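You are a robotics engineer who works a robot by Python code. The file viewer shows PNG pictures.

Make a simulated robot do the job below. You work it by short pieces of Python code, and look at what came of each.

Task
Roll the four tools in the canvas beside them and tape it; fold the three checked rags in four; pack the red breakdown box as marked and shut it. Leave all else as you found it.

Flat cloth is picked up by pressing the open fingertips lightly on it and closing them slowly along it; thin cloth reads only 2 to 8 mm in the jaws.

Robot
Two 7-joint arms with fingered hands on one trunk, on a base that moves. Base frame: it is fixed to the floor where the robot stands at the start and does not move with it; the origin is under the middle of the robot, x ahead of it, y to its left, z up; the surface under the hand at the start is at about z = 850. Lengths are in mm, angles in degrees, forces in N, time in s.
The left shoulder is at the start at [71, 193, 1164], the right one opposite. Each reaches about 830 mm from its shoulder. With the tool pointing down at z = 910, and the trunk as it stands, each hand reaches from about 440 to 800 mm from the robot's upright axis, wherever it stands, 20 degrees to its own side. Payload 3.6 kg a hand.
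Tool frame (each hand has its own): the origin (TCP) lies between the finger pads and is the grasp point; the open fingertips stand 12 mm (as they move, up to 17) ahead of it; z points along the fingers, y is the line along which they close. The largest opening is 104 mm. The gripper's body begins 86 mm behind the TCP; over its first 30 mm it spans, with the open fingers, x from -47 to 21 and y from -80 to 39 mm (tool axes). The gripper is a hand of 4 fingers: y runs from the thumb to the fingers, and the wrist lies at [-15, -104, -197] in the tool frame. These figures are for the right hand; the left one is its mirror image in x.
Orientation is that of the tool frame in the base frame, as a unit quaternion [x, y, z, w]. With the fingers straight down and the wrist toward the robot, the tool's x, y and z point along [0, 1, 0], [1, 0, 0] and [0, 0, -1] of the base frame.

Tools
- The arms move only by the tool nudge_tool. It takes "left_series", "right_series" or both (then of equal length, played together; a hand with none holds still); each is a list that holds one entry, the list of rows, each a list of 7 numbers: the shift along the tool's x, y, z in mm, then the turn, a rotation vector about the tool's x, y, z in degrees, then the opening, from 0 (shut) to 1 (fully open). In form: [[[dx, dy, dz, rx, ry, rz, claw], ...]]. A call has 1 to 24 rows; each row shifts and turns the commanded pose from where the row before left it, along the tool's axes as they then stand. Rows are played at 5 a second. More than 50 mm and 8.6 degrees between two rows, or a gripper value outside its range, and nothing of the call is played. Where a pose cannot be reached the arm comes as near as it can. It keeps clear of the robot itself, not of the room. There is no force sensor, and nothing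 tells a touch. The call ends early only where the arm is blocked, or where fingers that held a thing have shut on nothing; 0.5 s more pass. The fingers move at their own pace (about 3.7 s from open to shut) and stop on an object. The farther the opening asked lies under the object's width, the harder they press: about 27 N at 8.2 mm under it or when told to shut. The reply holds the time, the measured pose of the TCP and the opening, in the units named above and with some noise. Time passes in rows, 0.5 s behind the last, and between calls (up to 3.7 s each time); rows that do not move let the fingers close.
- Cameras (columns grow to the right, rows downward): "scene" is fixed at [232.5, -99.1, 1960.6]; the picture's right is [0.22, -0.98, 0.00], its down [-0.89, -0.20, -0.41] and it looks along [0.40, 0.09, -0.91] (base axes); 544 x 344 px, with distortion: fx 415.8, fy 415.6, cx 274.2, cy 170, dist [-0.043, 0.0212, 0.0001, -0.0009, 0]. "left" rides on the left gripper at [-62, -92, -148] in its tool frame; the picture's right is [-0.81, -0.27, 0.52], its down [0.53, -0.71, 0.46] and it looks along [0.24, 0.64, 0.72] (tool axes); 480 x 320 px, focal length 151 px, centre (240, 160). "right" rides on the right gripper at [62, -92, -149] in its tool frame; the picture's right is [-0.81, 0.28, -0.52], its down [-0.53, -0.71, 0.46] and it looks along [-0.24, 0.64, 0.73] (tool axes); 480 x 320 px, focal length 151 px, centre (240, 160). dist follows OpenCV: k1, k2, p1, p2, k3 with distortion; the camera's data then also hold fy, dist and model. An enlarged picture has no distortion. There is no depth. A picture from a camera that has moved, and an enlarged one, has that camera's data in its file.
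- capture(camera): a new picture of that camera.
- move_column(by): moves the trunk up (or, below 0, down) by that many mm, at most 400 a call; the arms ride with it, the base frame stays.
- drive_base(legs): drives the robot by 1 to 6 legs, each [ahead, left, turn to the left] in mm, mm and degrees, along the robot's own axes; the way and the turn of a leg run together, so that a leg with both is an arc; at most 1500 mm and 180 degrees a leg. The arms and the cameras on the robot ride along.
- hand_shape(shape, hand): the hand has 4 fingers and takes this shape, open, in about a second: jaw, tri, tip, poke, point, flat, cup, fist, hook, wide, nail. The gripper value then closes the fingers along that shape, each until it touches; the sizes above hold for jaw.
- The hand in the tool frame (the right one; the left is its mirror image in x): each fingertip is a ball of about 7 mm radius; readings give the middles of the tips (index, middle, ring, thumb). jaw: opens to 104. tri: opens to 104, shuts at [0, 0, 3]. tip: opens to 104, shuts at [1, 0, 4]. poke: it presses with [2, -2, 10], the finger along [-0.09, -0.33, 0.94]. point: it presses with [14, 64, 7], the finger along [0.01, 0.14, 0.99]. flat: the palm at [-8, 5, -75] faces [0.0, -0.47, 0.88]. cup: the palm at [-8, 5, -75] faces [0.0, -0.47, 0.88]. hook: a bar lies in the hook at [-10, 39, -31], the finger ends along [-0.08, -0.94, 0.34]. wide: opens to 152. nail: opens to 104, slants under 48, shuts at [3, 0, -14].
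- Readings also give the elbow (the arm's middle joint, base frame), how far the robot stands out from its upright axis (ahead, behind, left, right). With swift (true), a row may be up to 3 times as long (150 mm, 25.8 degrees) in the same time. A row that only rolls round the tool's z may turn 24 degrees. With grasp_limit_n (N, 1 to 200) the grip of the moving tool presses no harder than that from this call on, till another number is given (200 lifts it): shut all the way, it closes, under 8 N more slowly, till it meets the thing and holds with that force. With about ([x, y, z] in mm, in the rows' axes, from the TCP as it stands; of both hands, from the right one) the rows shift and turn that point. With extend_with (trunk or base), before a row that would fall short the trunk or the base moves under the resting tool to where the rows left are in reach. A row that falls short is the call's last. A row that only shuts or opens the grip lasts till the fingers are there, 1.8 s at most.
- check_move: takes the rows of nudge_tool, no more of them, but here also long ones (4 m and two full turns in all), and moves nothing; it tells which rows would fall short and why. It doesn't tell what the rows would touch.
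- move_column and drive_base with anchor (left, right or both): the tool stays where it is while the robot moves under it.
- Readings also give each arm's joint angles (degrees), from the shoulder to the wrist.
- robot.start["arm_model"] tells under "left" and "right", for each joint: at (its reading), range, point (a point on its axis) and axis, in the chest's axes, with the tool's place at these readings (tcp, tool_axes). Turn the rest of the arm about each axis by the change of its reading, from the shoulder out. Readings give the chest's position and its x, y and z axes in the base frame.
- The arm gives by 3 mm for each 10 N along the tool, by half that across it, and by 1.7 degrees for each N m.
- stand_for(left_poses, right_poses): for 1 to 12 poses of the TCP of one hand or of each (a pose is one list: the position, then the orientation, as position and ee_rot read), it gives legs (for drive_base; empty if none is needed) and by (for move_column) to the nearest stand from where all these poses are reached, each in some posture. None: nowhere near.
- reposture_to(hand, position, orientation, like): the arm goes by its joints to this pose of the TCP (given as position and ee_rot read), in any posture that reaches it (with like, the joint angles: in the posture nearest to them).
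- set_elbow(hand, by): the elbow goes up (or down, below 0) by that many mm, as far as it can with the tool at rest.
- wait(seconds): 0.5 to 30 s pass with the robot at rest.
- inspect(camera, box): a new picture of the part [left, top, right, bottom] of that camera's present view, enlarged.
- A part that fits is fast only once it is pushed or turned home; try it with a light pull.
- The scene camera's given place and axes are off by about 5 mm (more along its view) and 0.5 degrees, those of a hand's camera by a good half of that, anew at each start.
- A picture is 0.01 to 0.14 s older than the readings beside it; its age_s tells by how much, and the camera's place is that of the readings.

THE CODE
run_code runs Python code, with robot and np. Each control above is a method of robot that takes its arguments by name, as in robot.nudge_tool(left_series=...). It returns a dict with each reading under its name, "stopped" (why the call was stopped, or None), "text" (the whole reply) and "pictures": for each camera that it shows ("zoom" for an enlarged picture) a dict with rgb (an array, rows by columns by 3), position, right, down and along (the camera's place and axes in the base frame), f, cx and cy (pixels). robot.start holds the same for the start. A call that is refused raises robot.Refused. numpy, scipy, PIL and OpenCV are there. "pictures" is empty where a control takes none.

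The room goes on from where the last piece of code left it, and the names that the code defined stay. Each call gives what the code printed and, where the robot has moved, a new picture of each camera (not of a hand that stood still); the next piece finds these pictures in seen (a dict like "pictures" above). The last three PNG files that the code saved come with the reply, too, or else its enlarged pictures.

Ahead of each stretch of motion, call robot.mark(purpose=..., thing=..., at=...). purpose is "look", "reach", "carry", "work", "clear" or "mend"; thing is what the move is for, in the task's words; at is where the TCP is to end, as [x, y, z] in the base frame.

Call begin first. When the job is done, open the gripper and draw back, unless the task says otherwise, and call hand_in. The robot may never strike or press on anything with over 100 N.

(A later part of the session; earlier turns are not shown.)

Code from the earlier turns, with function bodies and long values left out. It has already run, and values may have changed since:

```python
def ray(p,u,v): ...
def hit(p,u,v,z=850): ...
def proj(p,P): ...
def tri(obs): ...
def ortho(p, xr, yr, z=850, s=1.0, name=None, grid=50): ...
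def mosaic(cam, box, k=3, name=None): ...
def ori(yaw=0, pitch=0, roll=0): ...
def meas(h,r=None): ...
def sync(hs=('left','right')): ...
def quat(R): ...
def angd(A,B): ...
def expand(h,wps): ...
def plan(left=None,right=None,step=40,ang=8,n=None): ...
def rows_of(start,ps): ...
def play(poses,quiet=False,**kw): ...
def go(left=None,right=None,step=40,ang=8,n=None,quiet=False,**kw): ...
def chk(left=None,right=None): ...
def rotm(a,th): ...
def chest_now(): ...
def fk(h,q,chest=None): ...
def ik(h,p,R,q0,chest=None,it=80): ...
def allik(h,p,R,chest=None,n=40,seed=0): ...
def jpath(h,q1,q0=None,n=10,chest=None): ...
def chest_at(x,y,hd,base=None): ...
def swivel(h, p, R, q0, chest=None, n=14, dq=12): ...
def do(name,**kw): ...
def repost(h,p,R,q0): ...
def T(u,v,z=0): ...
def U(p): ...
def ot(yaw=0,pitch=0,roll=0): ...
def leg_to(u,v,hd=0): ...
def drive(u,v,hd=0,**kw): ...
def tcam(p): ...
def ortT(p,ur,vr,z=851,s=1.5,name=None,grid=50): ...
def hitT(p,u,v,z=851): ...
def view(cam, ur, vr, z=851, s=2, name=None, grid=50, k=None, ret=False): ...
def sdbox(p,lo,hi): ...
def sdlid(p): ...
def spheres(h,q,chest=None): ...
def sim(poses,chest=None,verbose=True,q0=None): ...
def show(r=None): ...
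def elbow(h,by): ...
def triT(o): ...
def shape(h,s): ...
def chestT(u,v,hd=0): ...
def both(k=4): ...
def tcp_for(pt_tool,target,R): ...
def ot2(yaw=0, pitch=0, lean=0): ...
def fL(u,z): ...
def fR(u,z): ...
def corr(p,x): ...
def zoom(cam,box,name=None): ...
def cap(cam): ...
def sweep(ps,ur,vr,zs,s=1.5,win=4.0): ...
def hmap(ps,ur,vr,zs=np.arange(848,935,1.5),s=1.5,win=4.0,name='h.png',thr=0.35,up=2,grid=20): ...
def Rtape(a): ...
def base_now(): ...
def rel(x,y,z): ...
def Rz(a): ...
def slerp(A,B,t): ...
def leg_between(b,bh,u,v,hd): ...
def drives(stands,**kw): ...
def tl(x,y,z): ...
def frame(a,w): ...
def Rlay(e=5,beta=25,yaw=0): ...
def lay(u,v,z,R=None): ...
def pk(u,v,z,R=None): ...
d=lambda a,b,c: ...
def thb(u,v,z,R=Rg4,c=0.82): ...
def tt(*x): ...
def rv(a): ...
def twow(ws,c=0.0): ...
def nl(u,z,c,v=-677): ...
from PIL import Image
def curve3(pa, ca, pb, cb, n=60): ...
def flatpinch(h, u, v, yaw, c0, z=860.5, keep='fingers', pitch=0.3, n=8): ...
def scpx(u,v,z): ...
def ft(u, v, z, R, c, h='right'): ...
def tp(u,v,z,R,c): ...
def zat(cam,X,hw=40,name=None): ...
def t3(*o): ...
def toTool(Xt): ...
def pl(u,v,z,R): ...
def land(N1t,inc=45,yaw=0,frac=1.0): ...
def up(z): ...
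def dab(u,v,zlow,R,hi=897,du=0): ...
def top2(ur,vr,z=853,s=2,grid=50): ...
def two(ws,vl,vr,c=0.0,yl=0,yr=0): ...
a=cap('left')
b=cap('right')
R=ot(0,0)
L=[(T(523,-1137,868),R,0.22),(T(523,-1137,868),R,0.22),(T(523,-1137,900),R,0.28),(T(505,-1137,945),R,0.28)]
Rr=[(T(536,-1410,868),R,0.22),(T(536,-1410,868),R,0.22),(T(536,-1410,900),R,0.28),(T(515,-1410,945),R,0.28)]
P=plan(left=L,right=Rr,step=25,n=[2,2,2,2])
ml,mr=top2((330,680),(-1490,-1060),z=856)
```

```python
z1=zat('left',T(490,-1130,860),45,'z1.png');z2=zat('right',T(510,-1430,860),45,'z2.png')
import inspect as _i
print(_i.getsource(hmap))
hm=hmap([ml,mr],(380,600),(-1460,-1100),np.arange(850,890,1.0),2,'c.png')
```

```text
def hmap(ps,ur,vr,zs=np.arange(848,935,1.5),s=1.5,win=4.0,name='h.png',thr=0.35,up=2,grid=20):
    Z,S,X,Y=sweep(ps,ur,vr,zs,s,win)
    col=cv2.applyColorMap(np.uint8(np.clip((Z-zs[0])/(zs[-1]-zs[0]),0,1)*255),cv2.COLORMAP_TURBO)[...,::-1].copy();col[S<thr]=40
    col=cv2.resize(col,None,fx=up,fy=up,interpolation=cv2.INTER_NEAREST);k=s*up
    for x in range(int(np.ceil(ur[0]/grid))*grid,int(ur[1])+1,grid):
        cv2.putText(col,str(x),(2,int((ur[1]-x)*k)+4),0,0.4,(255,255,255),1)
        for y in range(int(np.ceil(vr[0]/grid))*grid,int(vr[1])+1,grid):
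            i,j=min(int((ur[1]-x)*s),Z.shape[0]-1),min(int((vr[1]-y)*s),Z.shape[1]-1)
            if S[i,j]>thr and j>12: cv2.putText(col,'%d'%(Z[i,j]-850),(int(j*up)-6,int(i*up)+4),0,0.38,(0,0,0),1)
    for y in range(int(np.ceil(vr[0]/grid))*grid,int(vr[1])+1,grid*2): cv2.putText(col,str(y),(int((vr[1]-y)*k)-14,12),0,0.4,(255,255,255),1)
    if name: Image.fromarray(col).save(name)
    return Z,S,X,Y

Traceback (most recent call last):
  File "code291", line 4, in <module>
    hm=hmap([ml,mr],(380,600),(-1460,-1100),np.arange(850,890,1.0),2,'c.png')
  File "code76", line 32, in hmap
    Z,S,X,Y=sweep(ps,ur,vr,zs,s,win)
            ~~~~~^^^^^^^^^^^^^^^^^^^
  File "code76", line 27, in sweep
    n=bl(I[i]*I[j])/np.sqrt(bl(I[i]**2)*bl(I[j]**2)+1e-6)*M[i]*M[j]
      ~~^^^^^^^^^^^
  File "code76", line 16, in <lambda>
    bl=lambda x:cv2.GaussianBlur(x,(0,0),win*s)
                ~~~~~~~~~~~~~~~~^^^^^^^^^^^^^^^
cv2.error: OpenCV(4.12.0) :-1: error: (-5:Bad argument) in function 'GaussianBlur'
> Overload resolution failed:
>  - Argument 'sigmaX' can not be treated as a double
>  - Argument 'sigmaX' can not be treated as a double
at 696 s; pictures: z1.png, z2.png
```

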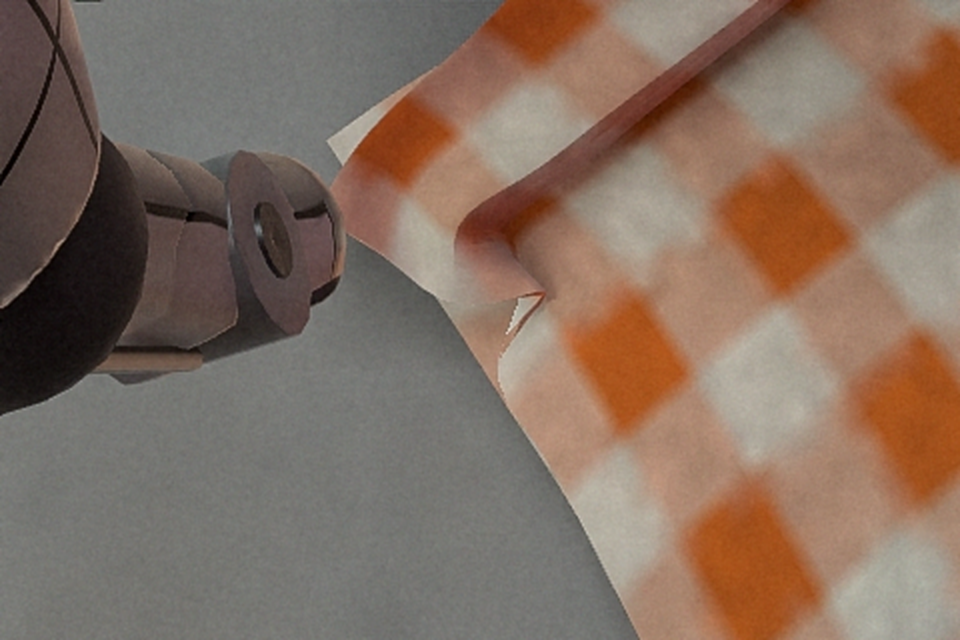

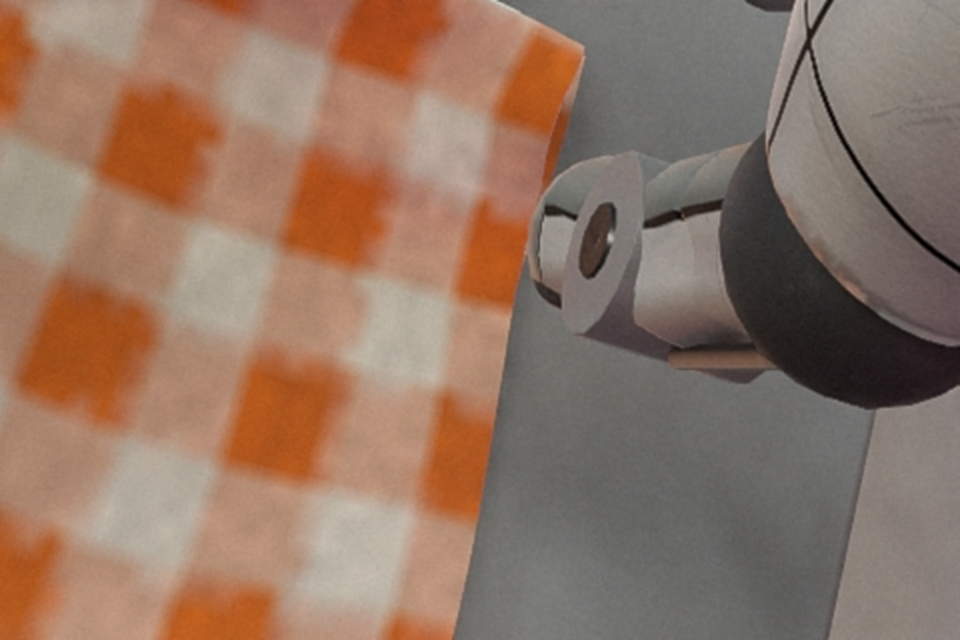

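```python
hm=hmap([ml,mr],(380,600),(-1460,-1100),np.arange(850,890,1.0),s=1.5,name='c.png')
```

```text
at 696 s; pictures: c.png
```

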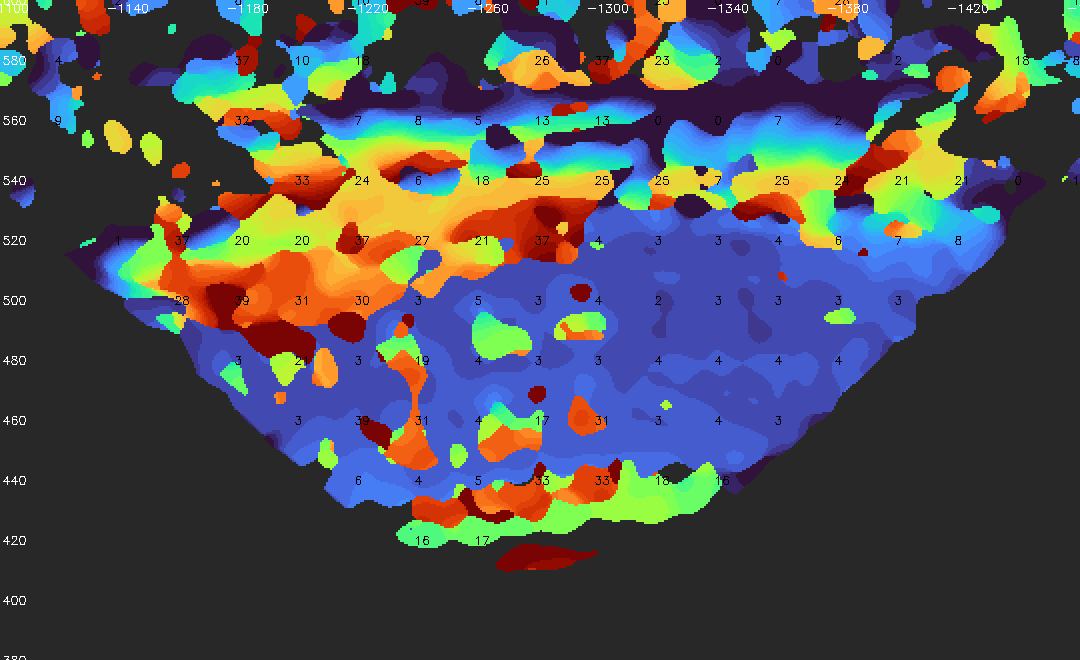

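```python
a=mosaic('left',[245,130,385,305],6,'z1.png');b=mosaic('right',[90,130,245,285],6,'z2.png');c=mosaic('left',[380,55,480,200],6,'c.png')
```

```text
at 696 s; pictures: z1.png, z2.png, c.png
```

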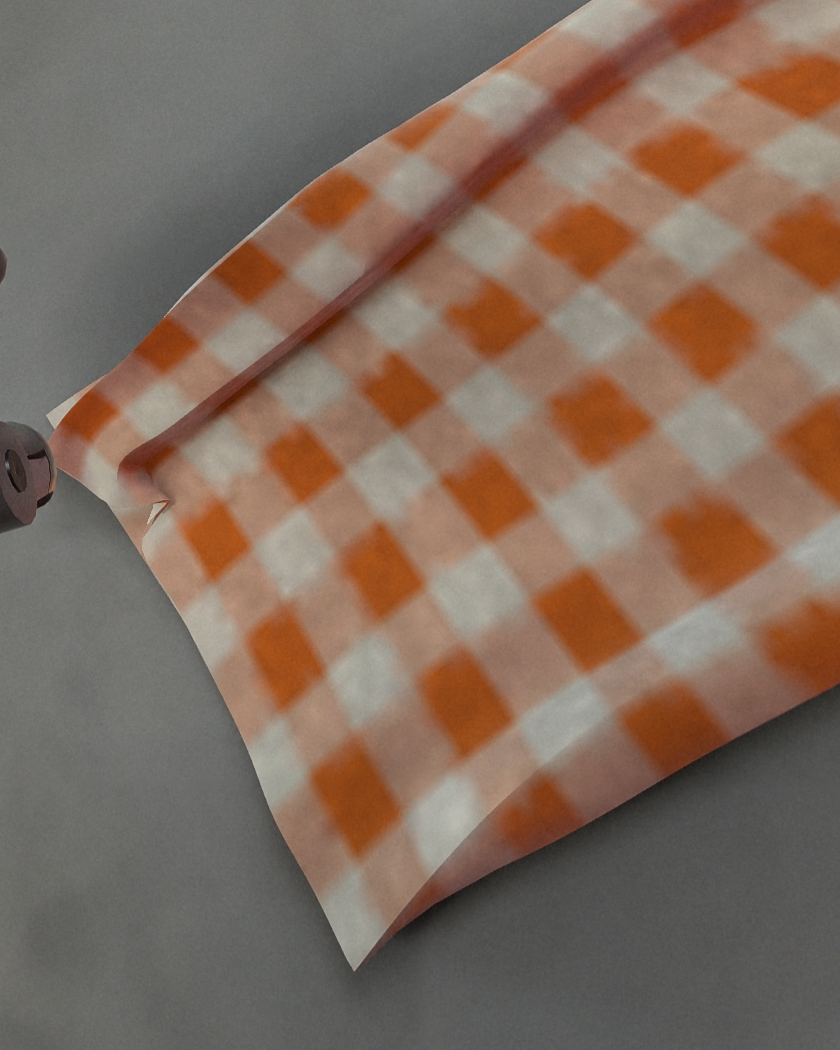

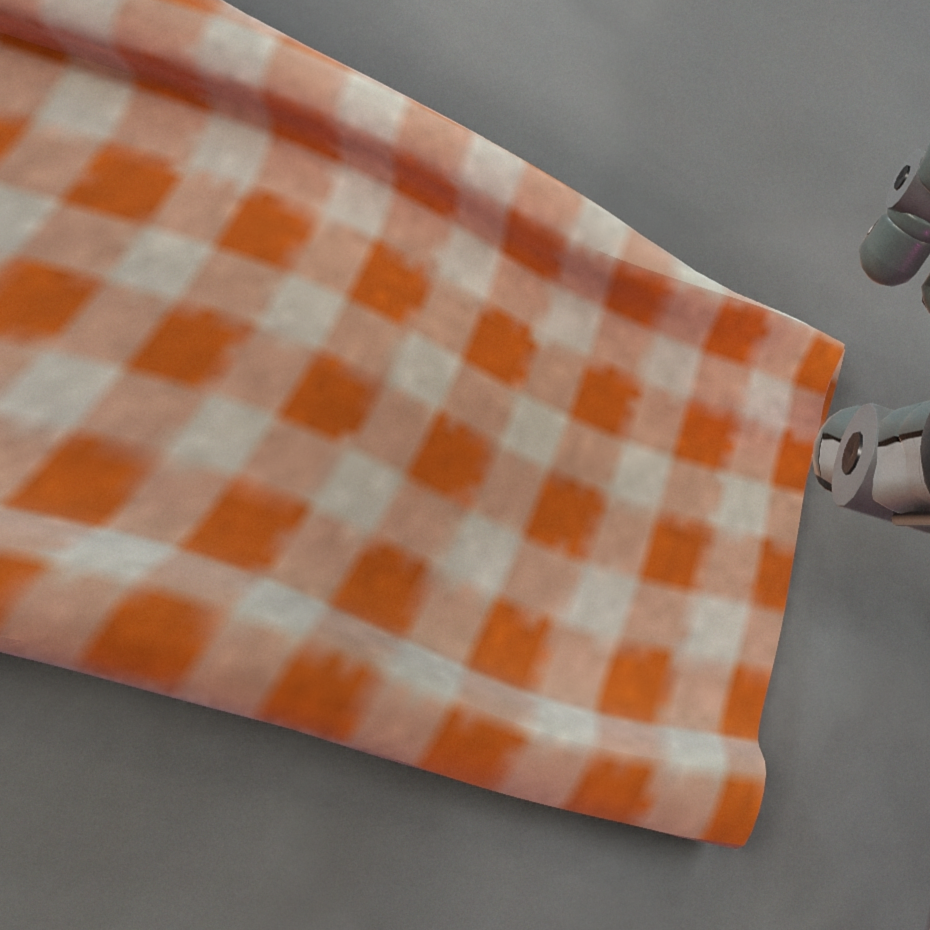

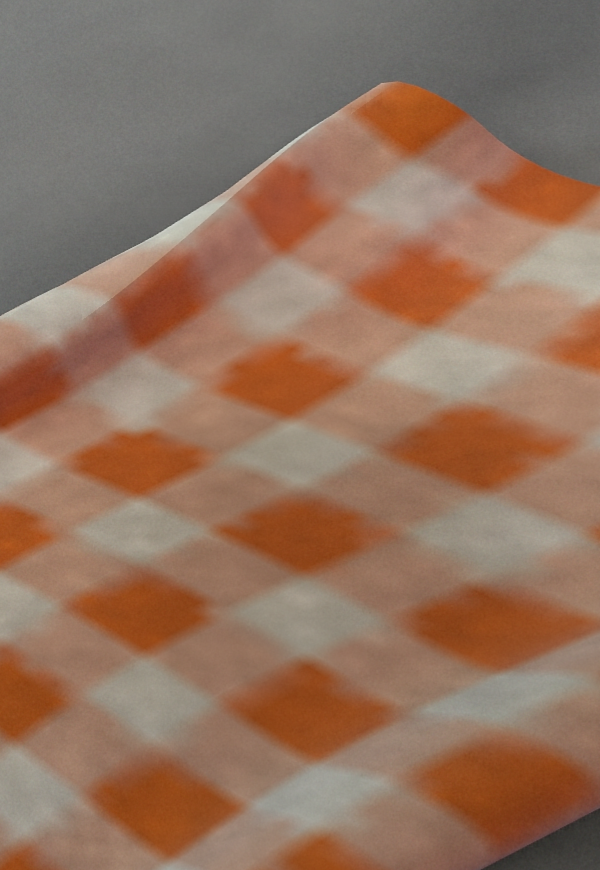

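```python
for name,kw in (('L',dict(left=[(T(497,-1240,935),ot(-60,0),0.5),(T(495,-1285,885),ot(-83.5,-0.6),0.5),(T(495,-1285,858.5),ot(-83.5,-0.6),0.5),(T(495,-1285,1060),ot(-83.5,0),0),(T(495,-1100,870),ot(-88,0),0)],right=[(T(520,-1540,945),ot(10,0),0.28)])),
  ('R',dict(right=[(T(497,-1330,935),ot(70,0),0.5),(T(495,-1285,885),ot(96.5,-0.6),0.5),(T(495,-1285,858.5),ot(96.5,-0.6),0.5),(T(495,-1285,1060),ot(96.5,0),0),(T(495,-1100,870),ot(90,0),0)],left=[(T(520,-950,945),ot(-10,0),0.28)]))):
    print(name);P=plan(**kw);sim(P)
```

```text
L
left rows 25 fail None {'box': (438, 'elbow', 24), 'lid': (559, 'forearm', 24), 'table': (40, 'palm', 11)} q [102.68  51.03 -85.13  85.16 114.06 -62.35 -64.24] elb [ 255.06 -858.5  1111.83]
right rows 25 fail None {'box': (954, 'cam', 0), 'lid': (986, 'cam', 0), 'table': (127, 'palm', 0)} q [102.77  67.29 -75.94 110.29  62.93 -61.12  37.46] elb [  186.95 -1744.86  1135.77]
arm-arm 128 0
R
left rows 27 fail None {'box': (423, 'forearm', 26), 'lid': (527, 'palm', 8), 'table': (127, 'palm', 0)} q [116.42  73.56 -92.57 105.05  72.15 -52.13  27.64] elb [ 159.67 -791.82 1163.01]
right rows 27 fail None {'box': (652, 'palm', 26), 'lid': (674, 'palm', 26), 'table': (40, 'palm', 13)} q [102.64   0.53 -84.05  61.8   94.31 -56.13 -35.94] elb [  345.33 -1441.75  1087.18]
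arm-arm 100 26
at 696 s; pictures: none, as the robot has not moved
```

```python
robot.mark(purpose='reach',thing='orange checked rag',at=T(495,-1285,858.5).tolist())
P=plan(left=[(T(497,-1255,935),ot(-66,0),0.5),(T(495,-1285,895),ot(-83.5,-0.6),0.5)],right=[(T(535,-1540,940),ot(30,0),0.28),(T(535,-1550,930),ot(35,0),0.28)],step=30,ang=8.4)
sim(P);play(P)
ml,mr=top2((380,620),(-1490,-1100),z=854)
z=zat('right',T(500,-1435,858),70,'c.png')
```

```text
left rows 11 fail None {'box': (457, 'elbow', 0), 'lid': (594, 'elbow', 0), 'table': (77, 'palm', 10)} q [109.4   30.02 -90.79  88.37 100.85 -52.28 -31.82] elb [ 324.87 -951.92 1124.08]
right rows 11 fail None {'box': (958, 'cam', 0), 'lid': (990, 'cam', 0), 'table': (124, 'palm', 4)} q [101.6   65.66 -75.61  96.39  87.01 -53.12  -6.35] elb [  193.76 -1740.6   1130.78]
arm-arm 131 0
left uv [  495.47 -1285.34   896.1 ] err [ 0.47 -0.34  1.1 ] 0.4 w 50.8 q [108  30 -89  88 100 -53 -32] elb [ 324.26 -952.19 1119.  ]
right uv [  536.1 -1551.    930.6] err [ 1.1 -1.   0.6] 0.1 w 28.1 q [100  65 -73  96  87 -54  -7] elb [  194.05 -1739.58  1126.  ]
t 698.3 base [  -26.06 -1277.06] -0.6 chest [   25.97 -1275.42  1176.7 ] stopped None
at 698 s; pictures: scene, right, left, a.png, b.png, c.png
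```

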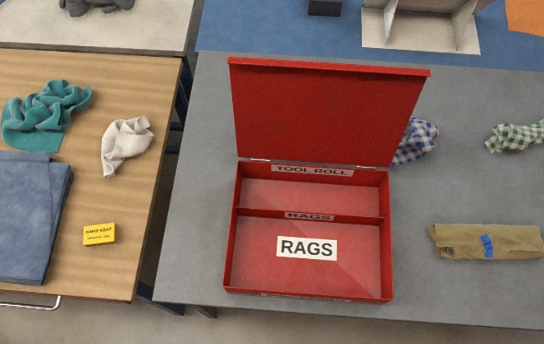

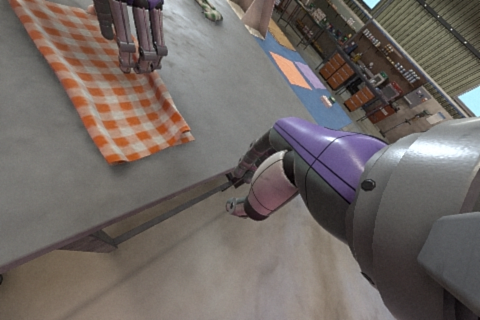

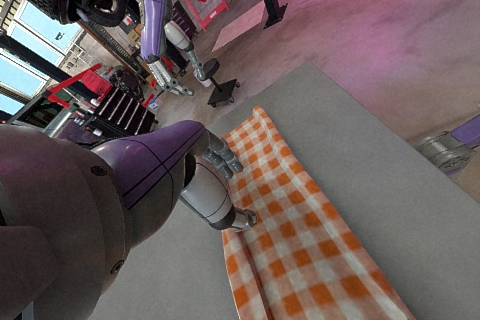

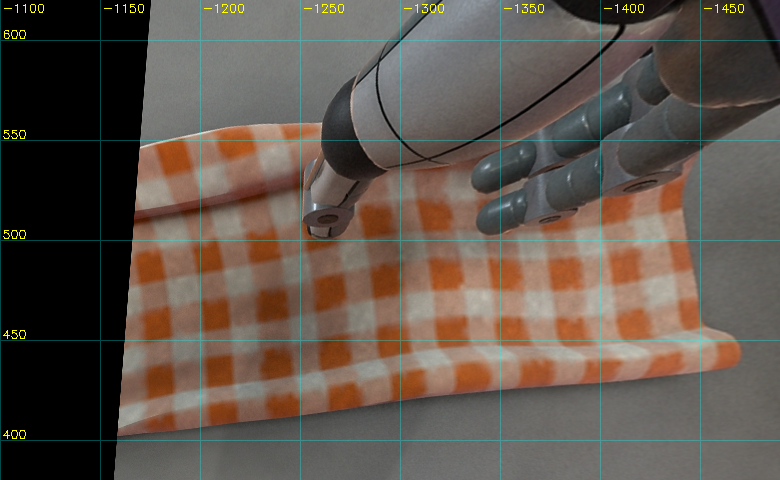

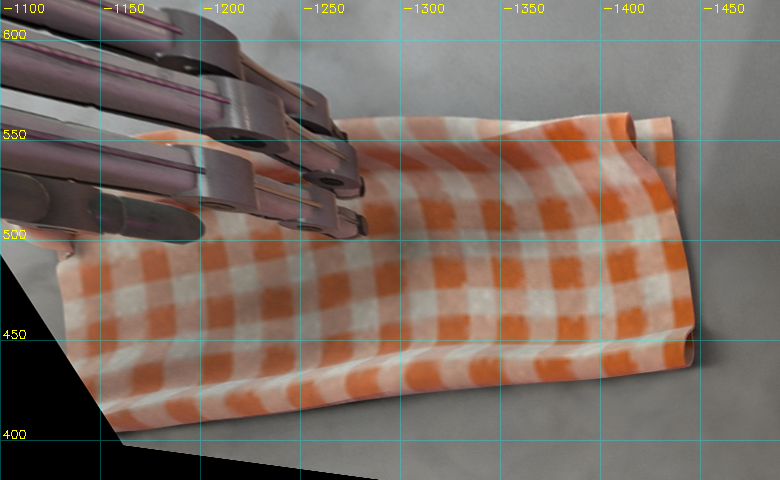

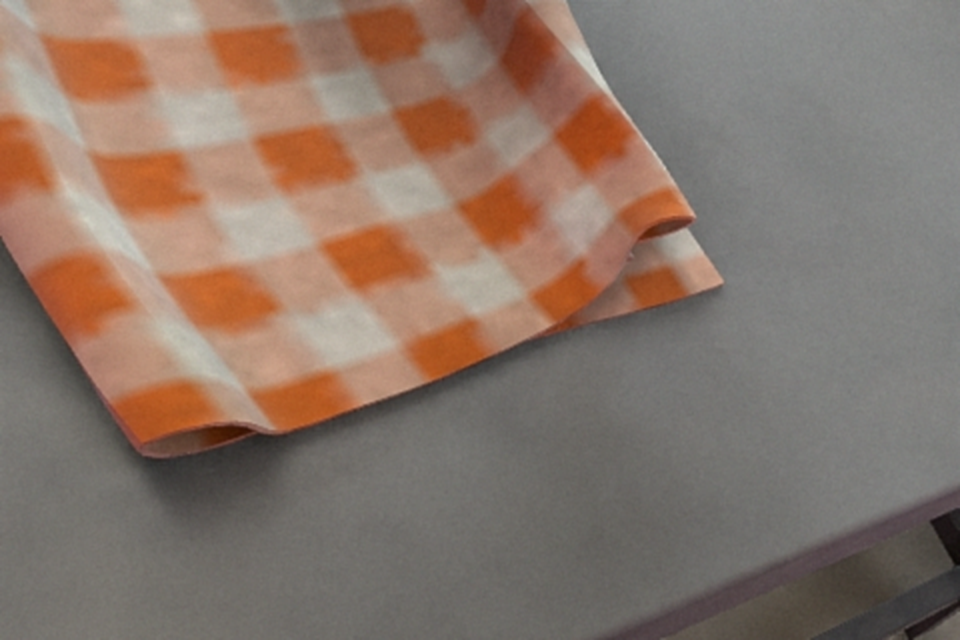

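```python
hm=hmap([ml,mr],(390,580),(-1460,-1140),np.arange(850,885,0.5),s=1.5,win=3.0,name='c.png')
i1=ortT(ml,(390,480),(-1460,-1140),864,3,'a.png',20);i2=ortT(mr,(390,480),(-1460,-1140),864,3,'b.png',20)
Image.fromarray(np.vstack([np.array(Image.open('a.png')),np.array(Image.open('b.png'))])).save('z1.png')
Image.open('c.png').save('c.png')
```

```text
at 698 s; pictures: b.png, z1.png, c.png
```

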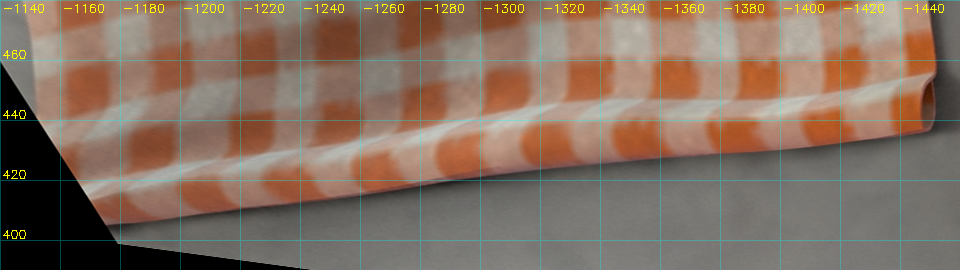

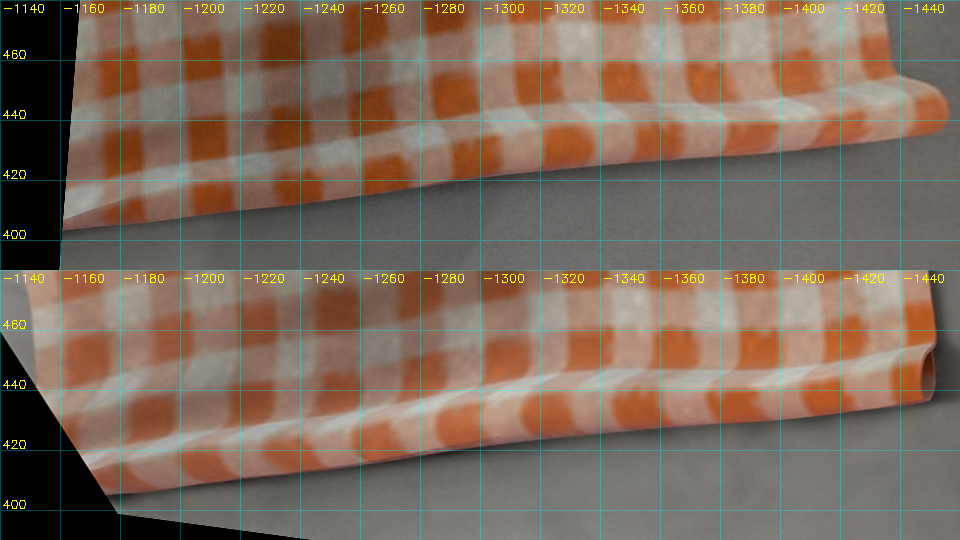

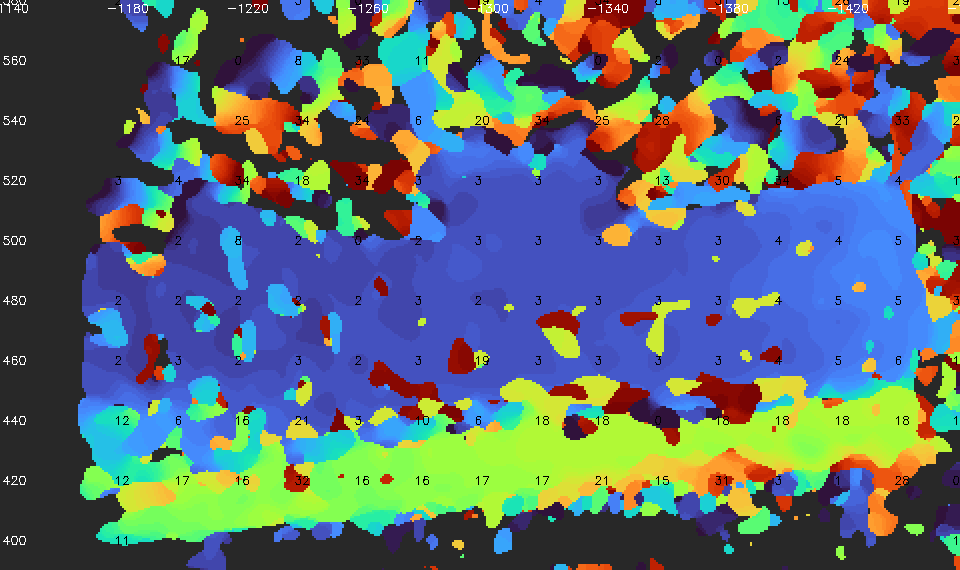

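```python
robot.mark(purpose='mend',thing='orange checked rag',at=T(415,-1182,863.5).tolist())
R=ot(6,0.3)
L=[(T(440,-1200,915),ot(-10,0),0.32),(T(415,-1182,890),R,0.3),(T(415,-1182,863.5),R,0.3)]
Rr=[(T(460,-1430,915),ot(10,0),0.3),(T(440,-1398,890),R,0.3),(T(440,-1398,863.5),R,0.3)]
P=plan(left=L,right=Rr,step=[30,20,10],ang=8.4);sim(P);play(P)
z1=zat('left',T(415,-1182,860),40,'z1.png');z2=zat('right',T(440,-1398,860),40,'z2.png')
```

```text
left rows 15 fail None {'box': (463, 'elbow', 14), 'lid': (594, 'elbow', 7), 'table': (46, 'palm', 14)} q [103.92  42.63 -98.35 131.34  33.06 -88.95  99.03] elb [ 283.87 -892.71 1101.67]
right rows 15 fail None {'box': (927, 'cam', 13), 'lid': (987, 'cam', 14), 'table': (46, 'palm', 14)} q [ 90.56  51.84 -81.35 128.28  33.09 -77.52  73.16] elb [  236.63 -1695.46  1071.15]
arm-arm 53 11
left uv [  416.08 -1181.     865.4 ] err [1.08 1.   1.9 ] 0.2 w 31.3 q [103  43 -97 131  33 -90  98] elb [ 282.75 -892.31 1099.  ]
right uv [  440.33 -1398.47   863.7 ] err [ 0.33 -0.47  0.2 ] 0.2 w 30.7 q [ 91  52 -82 128  33 -77  74] elb [  236.98 -1696.51  1074.  ]
t 701.8 base [  -26.06 -1277.06] -0.6 chest [   25.77 -1275.39  1177.4 ] stopped None
at 702 s; pictures: scene, right, left, z1.png, z2.png
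```

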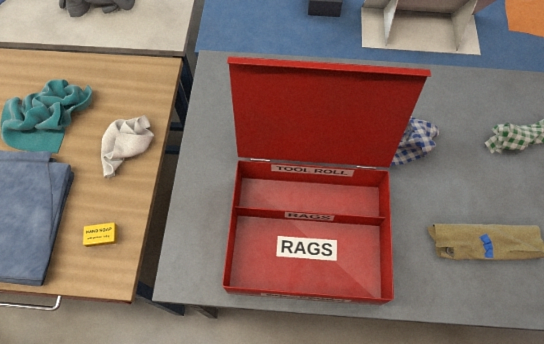

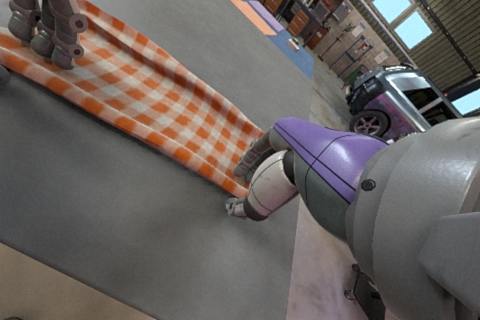

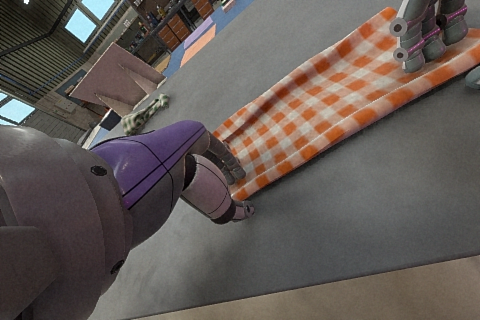

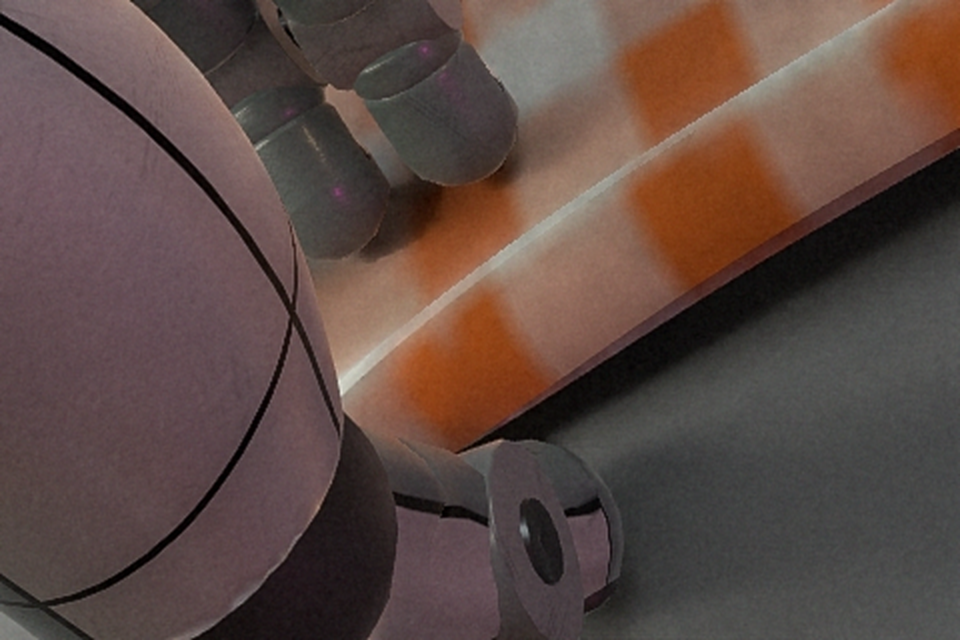

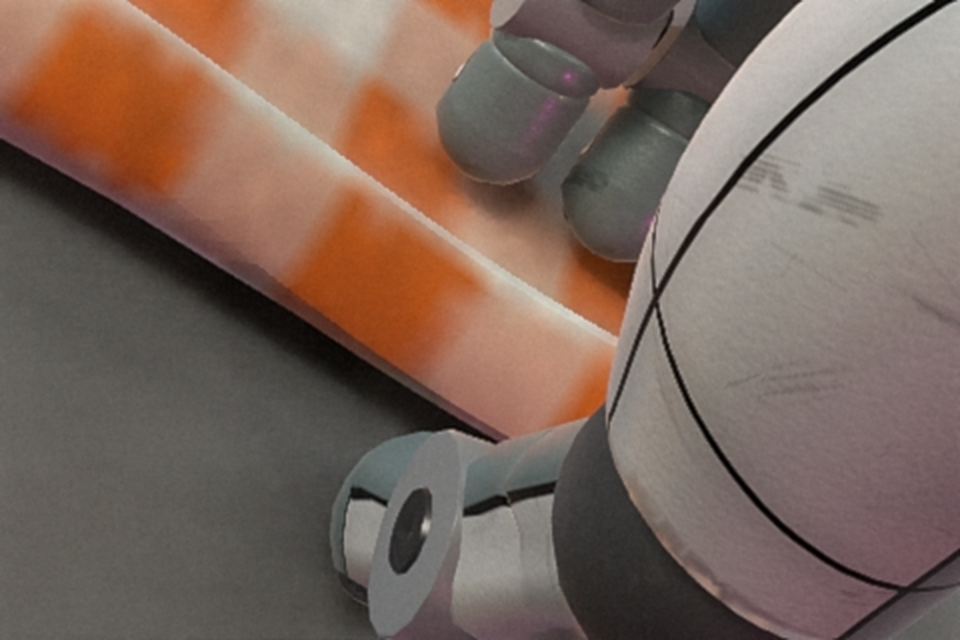

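```python
R=ot(6,0.3)
P=plan(left=[(T(414,-1182,861.2),R,0.0),(T(414,-1182,861.2),R,0.0)],right=[(T(440,-1398,863.0),R,0.0),(T(440,-1398,863.0),R,0.0)],n=[6,2]);play(P,grasp_limit_n=18)
z1=zat('left',T(415,-1190,860),40,'z1.png');z2=zat('right',T(440,-1390,860),40,'z2.png')
```

```text
left uv [  414.93 -1181.23   863.4 ] err [0.93 0.77 2.2 ] 0.3 w 7.6 q [103  43 -97 131  33 -90  98] elb [ 282.75 -892.31 1098.  ]
right uv [  440.33 -1398.47   863.3 ] err [ 0.33 -0.47  0.3 ] 0.2 w 6.9 q [ 91  52 -82 128  33 -77  74] elb [  236.98 -1696.51  1074.  ]
t 704.4 base [  -26.06 -1277.06] -0.6 chest [   25.69 -1275.28  1177.3 ] stopped None
at 704 s; pictures: scene, right, left, z1.png, z2.png
```

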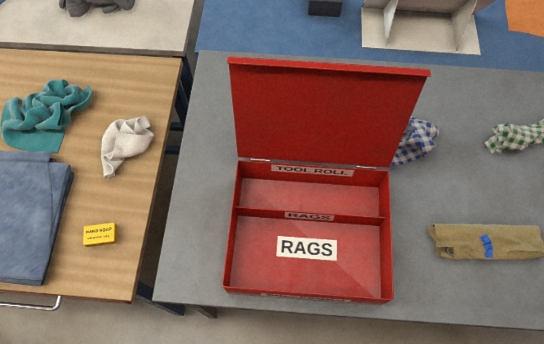

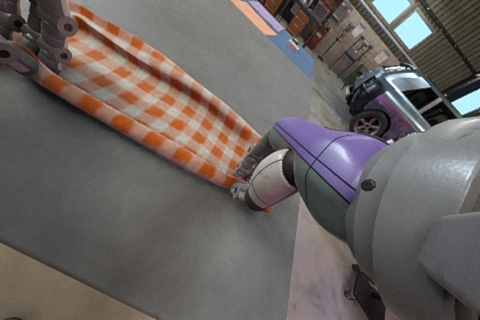

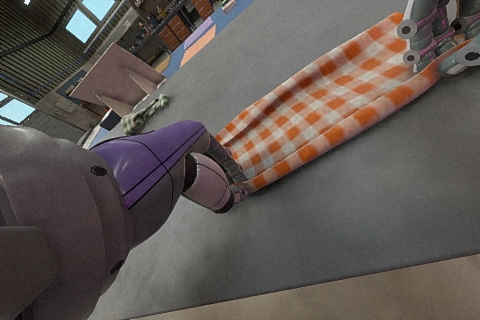

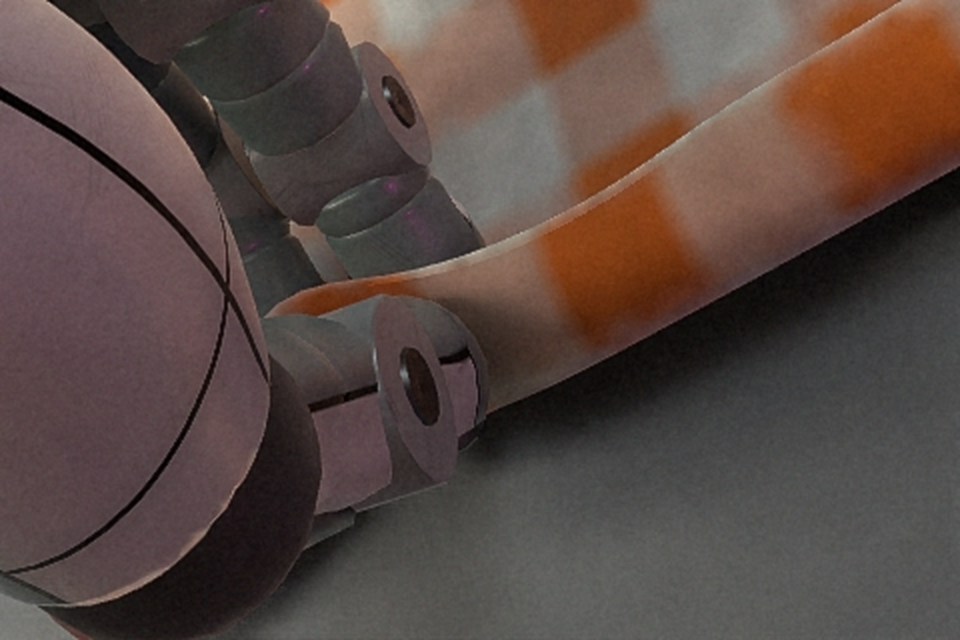

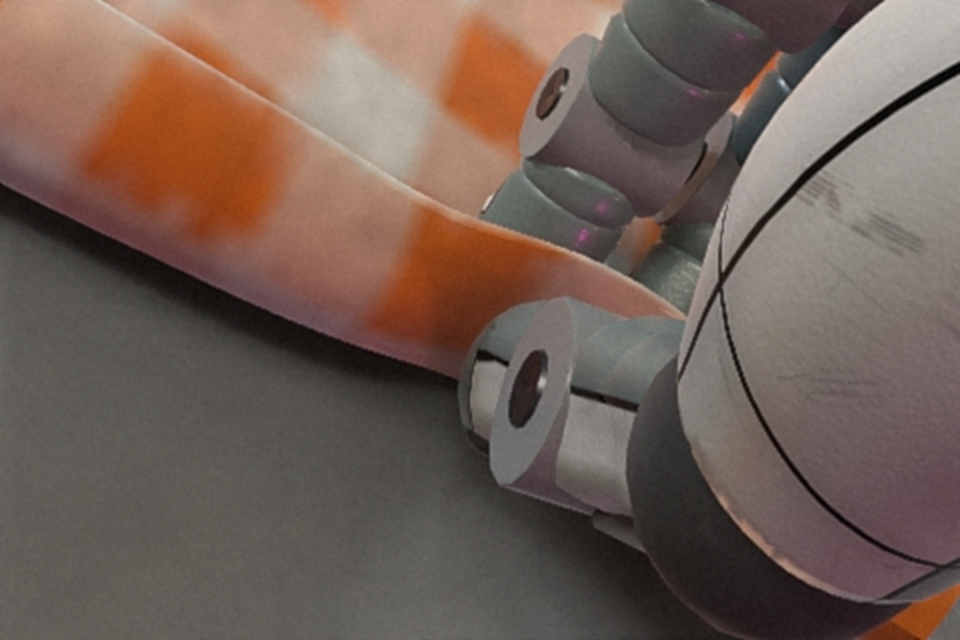

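```python
R=ot(3,0);R_0=ot(0,0)
P=plan(left=[(T(425,-1181,900),ot(6,0),0),(T(480,-1180,965),R,0),(T(560,-1179,1018),R_0,0)],right=[(T(448,-1398,900),ot(6,0),0),(T(492,-1397,965),R,0),(T(560,-1396,1018),R_0,0)],step=[14,25,25]);sim(P);play(P)
a,b=both(3)
```

```text
left rows 11 fail None {'box': (462, 'elbow', 0), 'lid': (595, 'elbow', 2), 'table': (56, 'palm', 0)} q [120.08  37.23 -83.94 102.13  59.45 -80.94  65.85] elb [ 308.95 -916.96 1179.89]
right rows 11 fail None {'box': (928, 'cam', 0), 'lid': (947, 'cam', 10), 'table': (57, 'palm', 0)} q [111.1   39.6  -72.01 103.21  55.34 -85.89  59.48] elb [  300.66 -1645.31  1145.13]
arm-arm 53 10
left uv [  561.1  -1179.06  1018.9 ] err [ 1.1  -0.06  0.9 ] 0.3 w 7.3 q [120  37 -83 102  60 -82  65] elb [ 310.26 -917.71 1178.  ]
right uv [  561.12 -1396.91  1018.1 ] err [ 1.12 -0.91  0.1 ] 0.2 w 7.1 q [112  40 -72 103  56 -86  59] elb [  301.17 -1646.55  1145.  ]
t 707.1 base [  -26.06 -1277.06] -0.6 chest [   26.27 -1275.47  1176.  ] stopped None
at 710 s; pictures: scene, right, left, z1.png, z2.png
```

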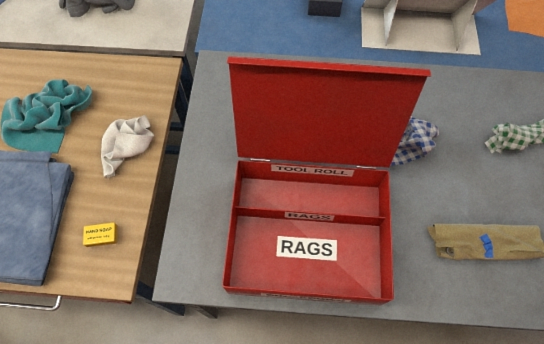

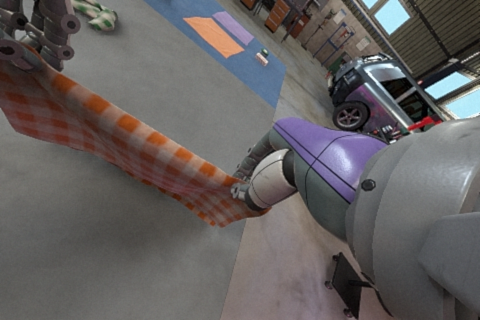

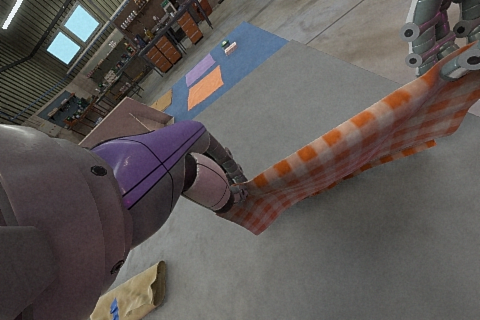

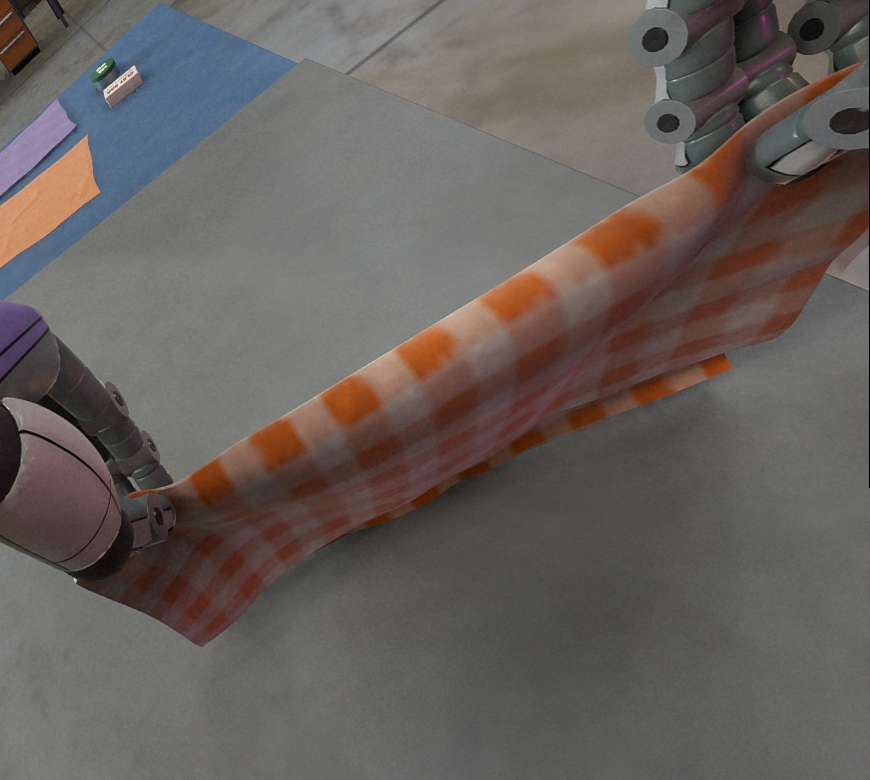

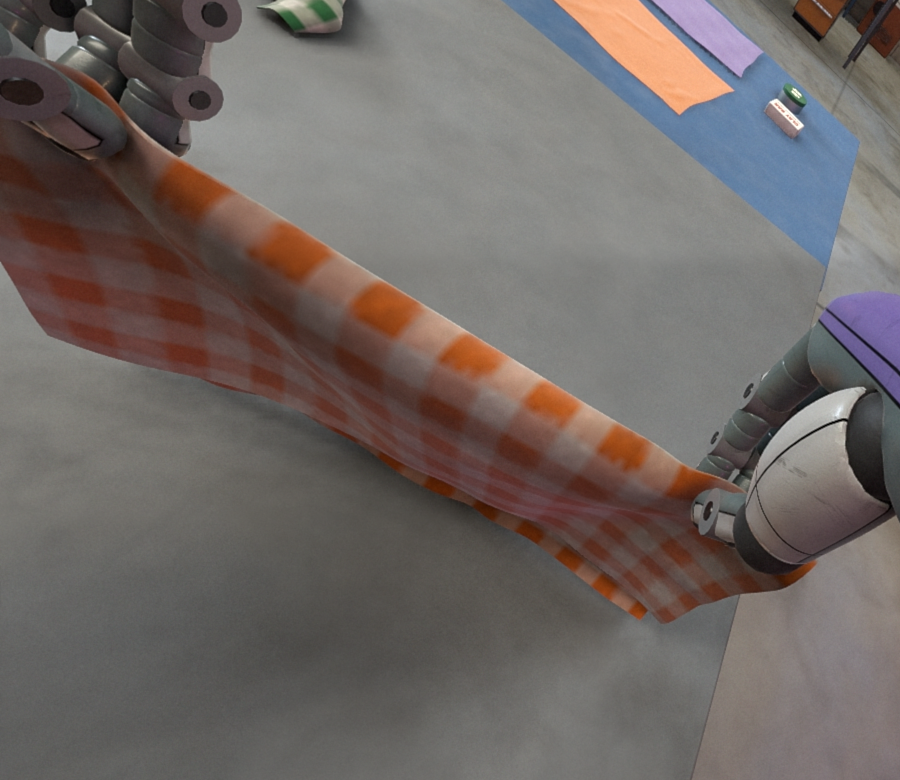

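```python
print(triT([(a,731,370),(b,645,617)]),triT([(a,722,353),(b,648,607)]),triT([(a,790,332),(b,668,622)]),triT([(a,202,646),(b,48,335)]))
z1=zat('left',T(555,-1400,870),45,'z1.png');z2=zat('right',T(555,-1420,870),35,'z2.png')
```

```text
(array([  555.45, -1438.7 ,   859.49]), array([0.1, 0.1])) (array([  558.35, -1432.74,   875.82]), array([1.2, 1.2])) (array([  548.  , -1440.59,   897.21]), array([0., 0.])) (array([  541.04, -1124.9 ,   883.83]), array([0.7, 0.7]))
at 710 s; pictures: z1.png, z2.png
```

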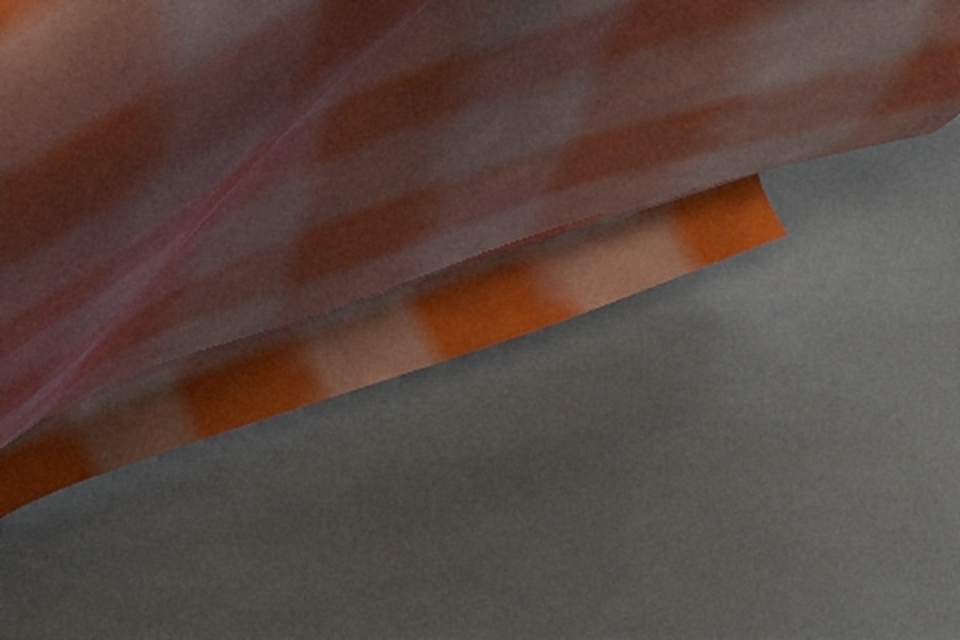

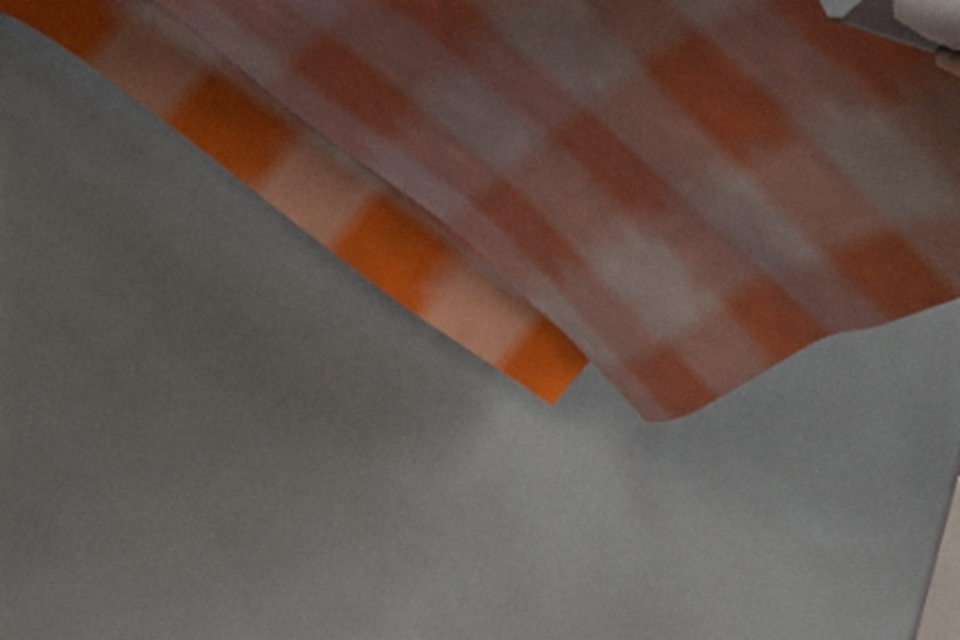

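```python
R_0=ot(0,0)
P=plan(left=[(T(600,-1179,1045),R_0,0)],right=[(T(600,-1396,1045),R_0,0)],step=20);sim(P);play(P)
a,b=both(3)
```

```text
left rows 3 fail None {'box': (514, 'elbow', 0), 'lid': (613, 'elbow', 0), 'table': (209, 'palm', 0)} q [122.23  32.7  -81.97  90.37  62.17 -80.08  58.14] elb [ 321.01 -938.58 1189.84]
right rows 3 fail None {'box': (936, 'cam', 0), 'lid': (939, 'cam', 2), 'table': (209, 'palm', 0)} q [114.99  34.8  -71.39  91.45  57.61 -84.67  52.74] elb [  316.06 -1623.34  1160.26]
arm-arm 53 0
left uv [  600.87 -1178.2   1045.7 ] err [0.87 0.8  0.7 ] 0.3 w 7.3 q [123  32 -83  90  63 -80  58] elb [ 321.11 -939.58 1192.  ]
right uv [  600.94 -1396.46  1044.8 ] err [ 0.94 -0.46 -0.2 ] 0.2 w 7.1 q [114  35 -71  91  57 -85  52] elb [  315.93 -1622.49  1159.  ]
t 711.0 base [  -26.04 -1276.96] -0.6 chest [   26.18 -1275.36  1176.5 ] stopped None
at 713 s; pictures: scene, right, left, z1.png, z2.png
```

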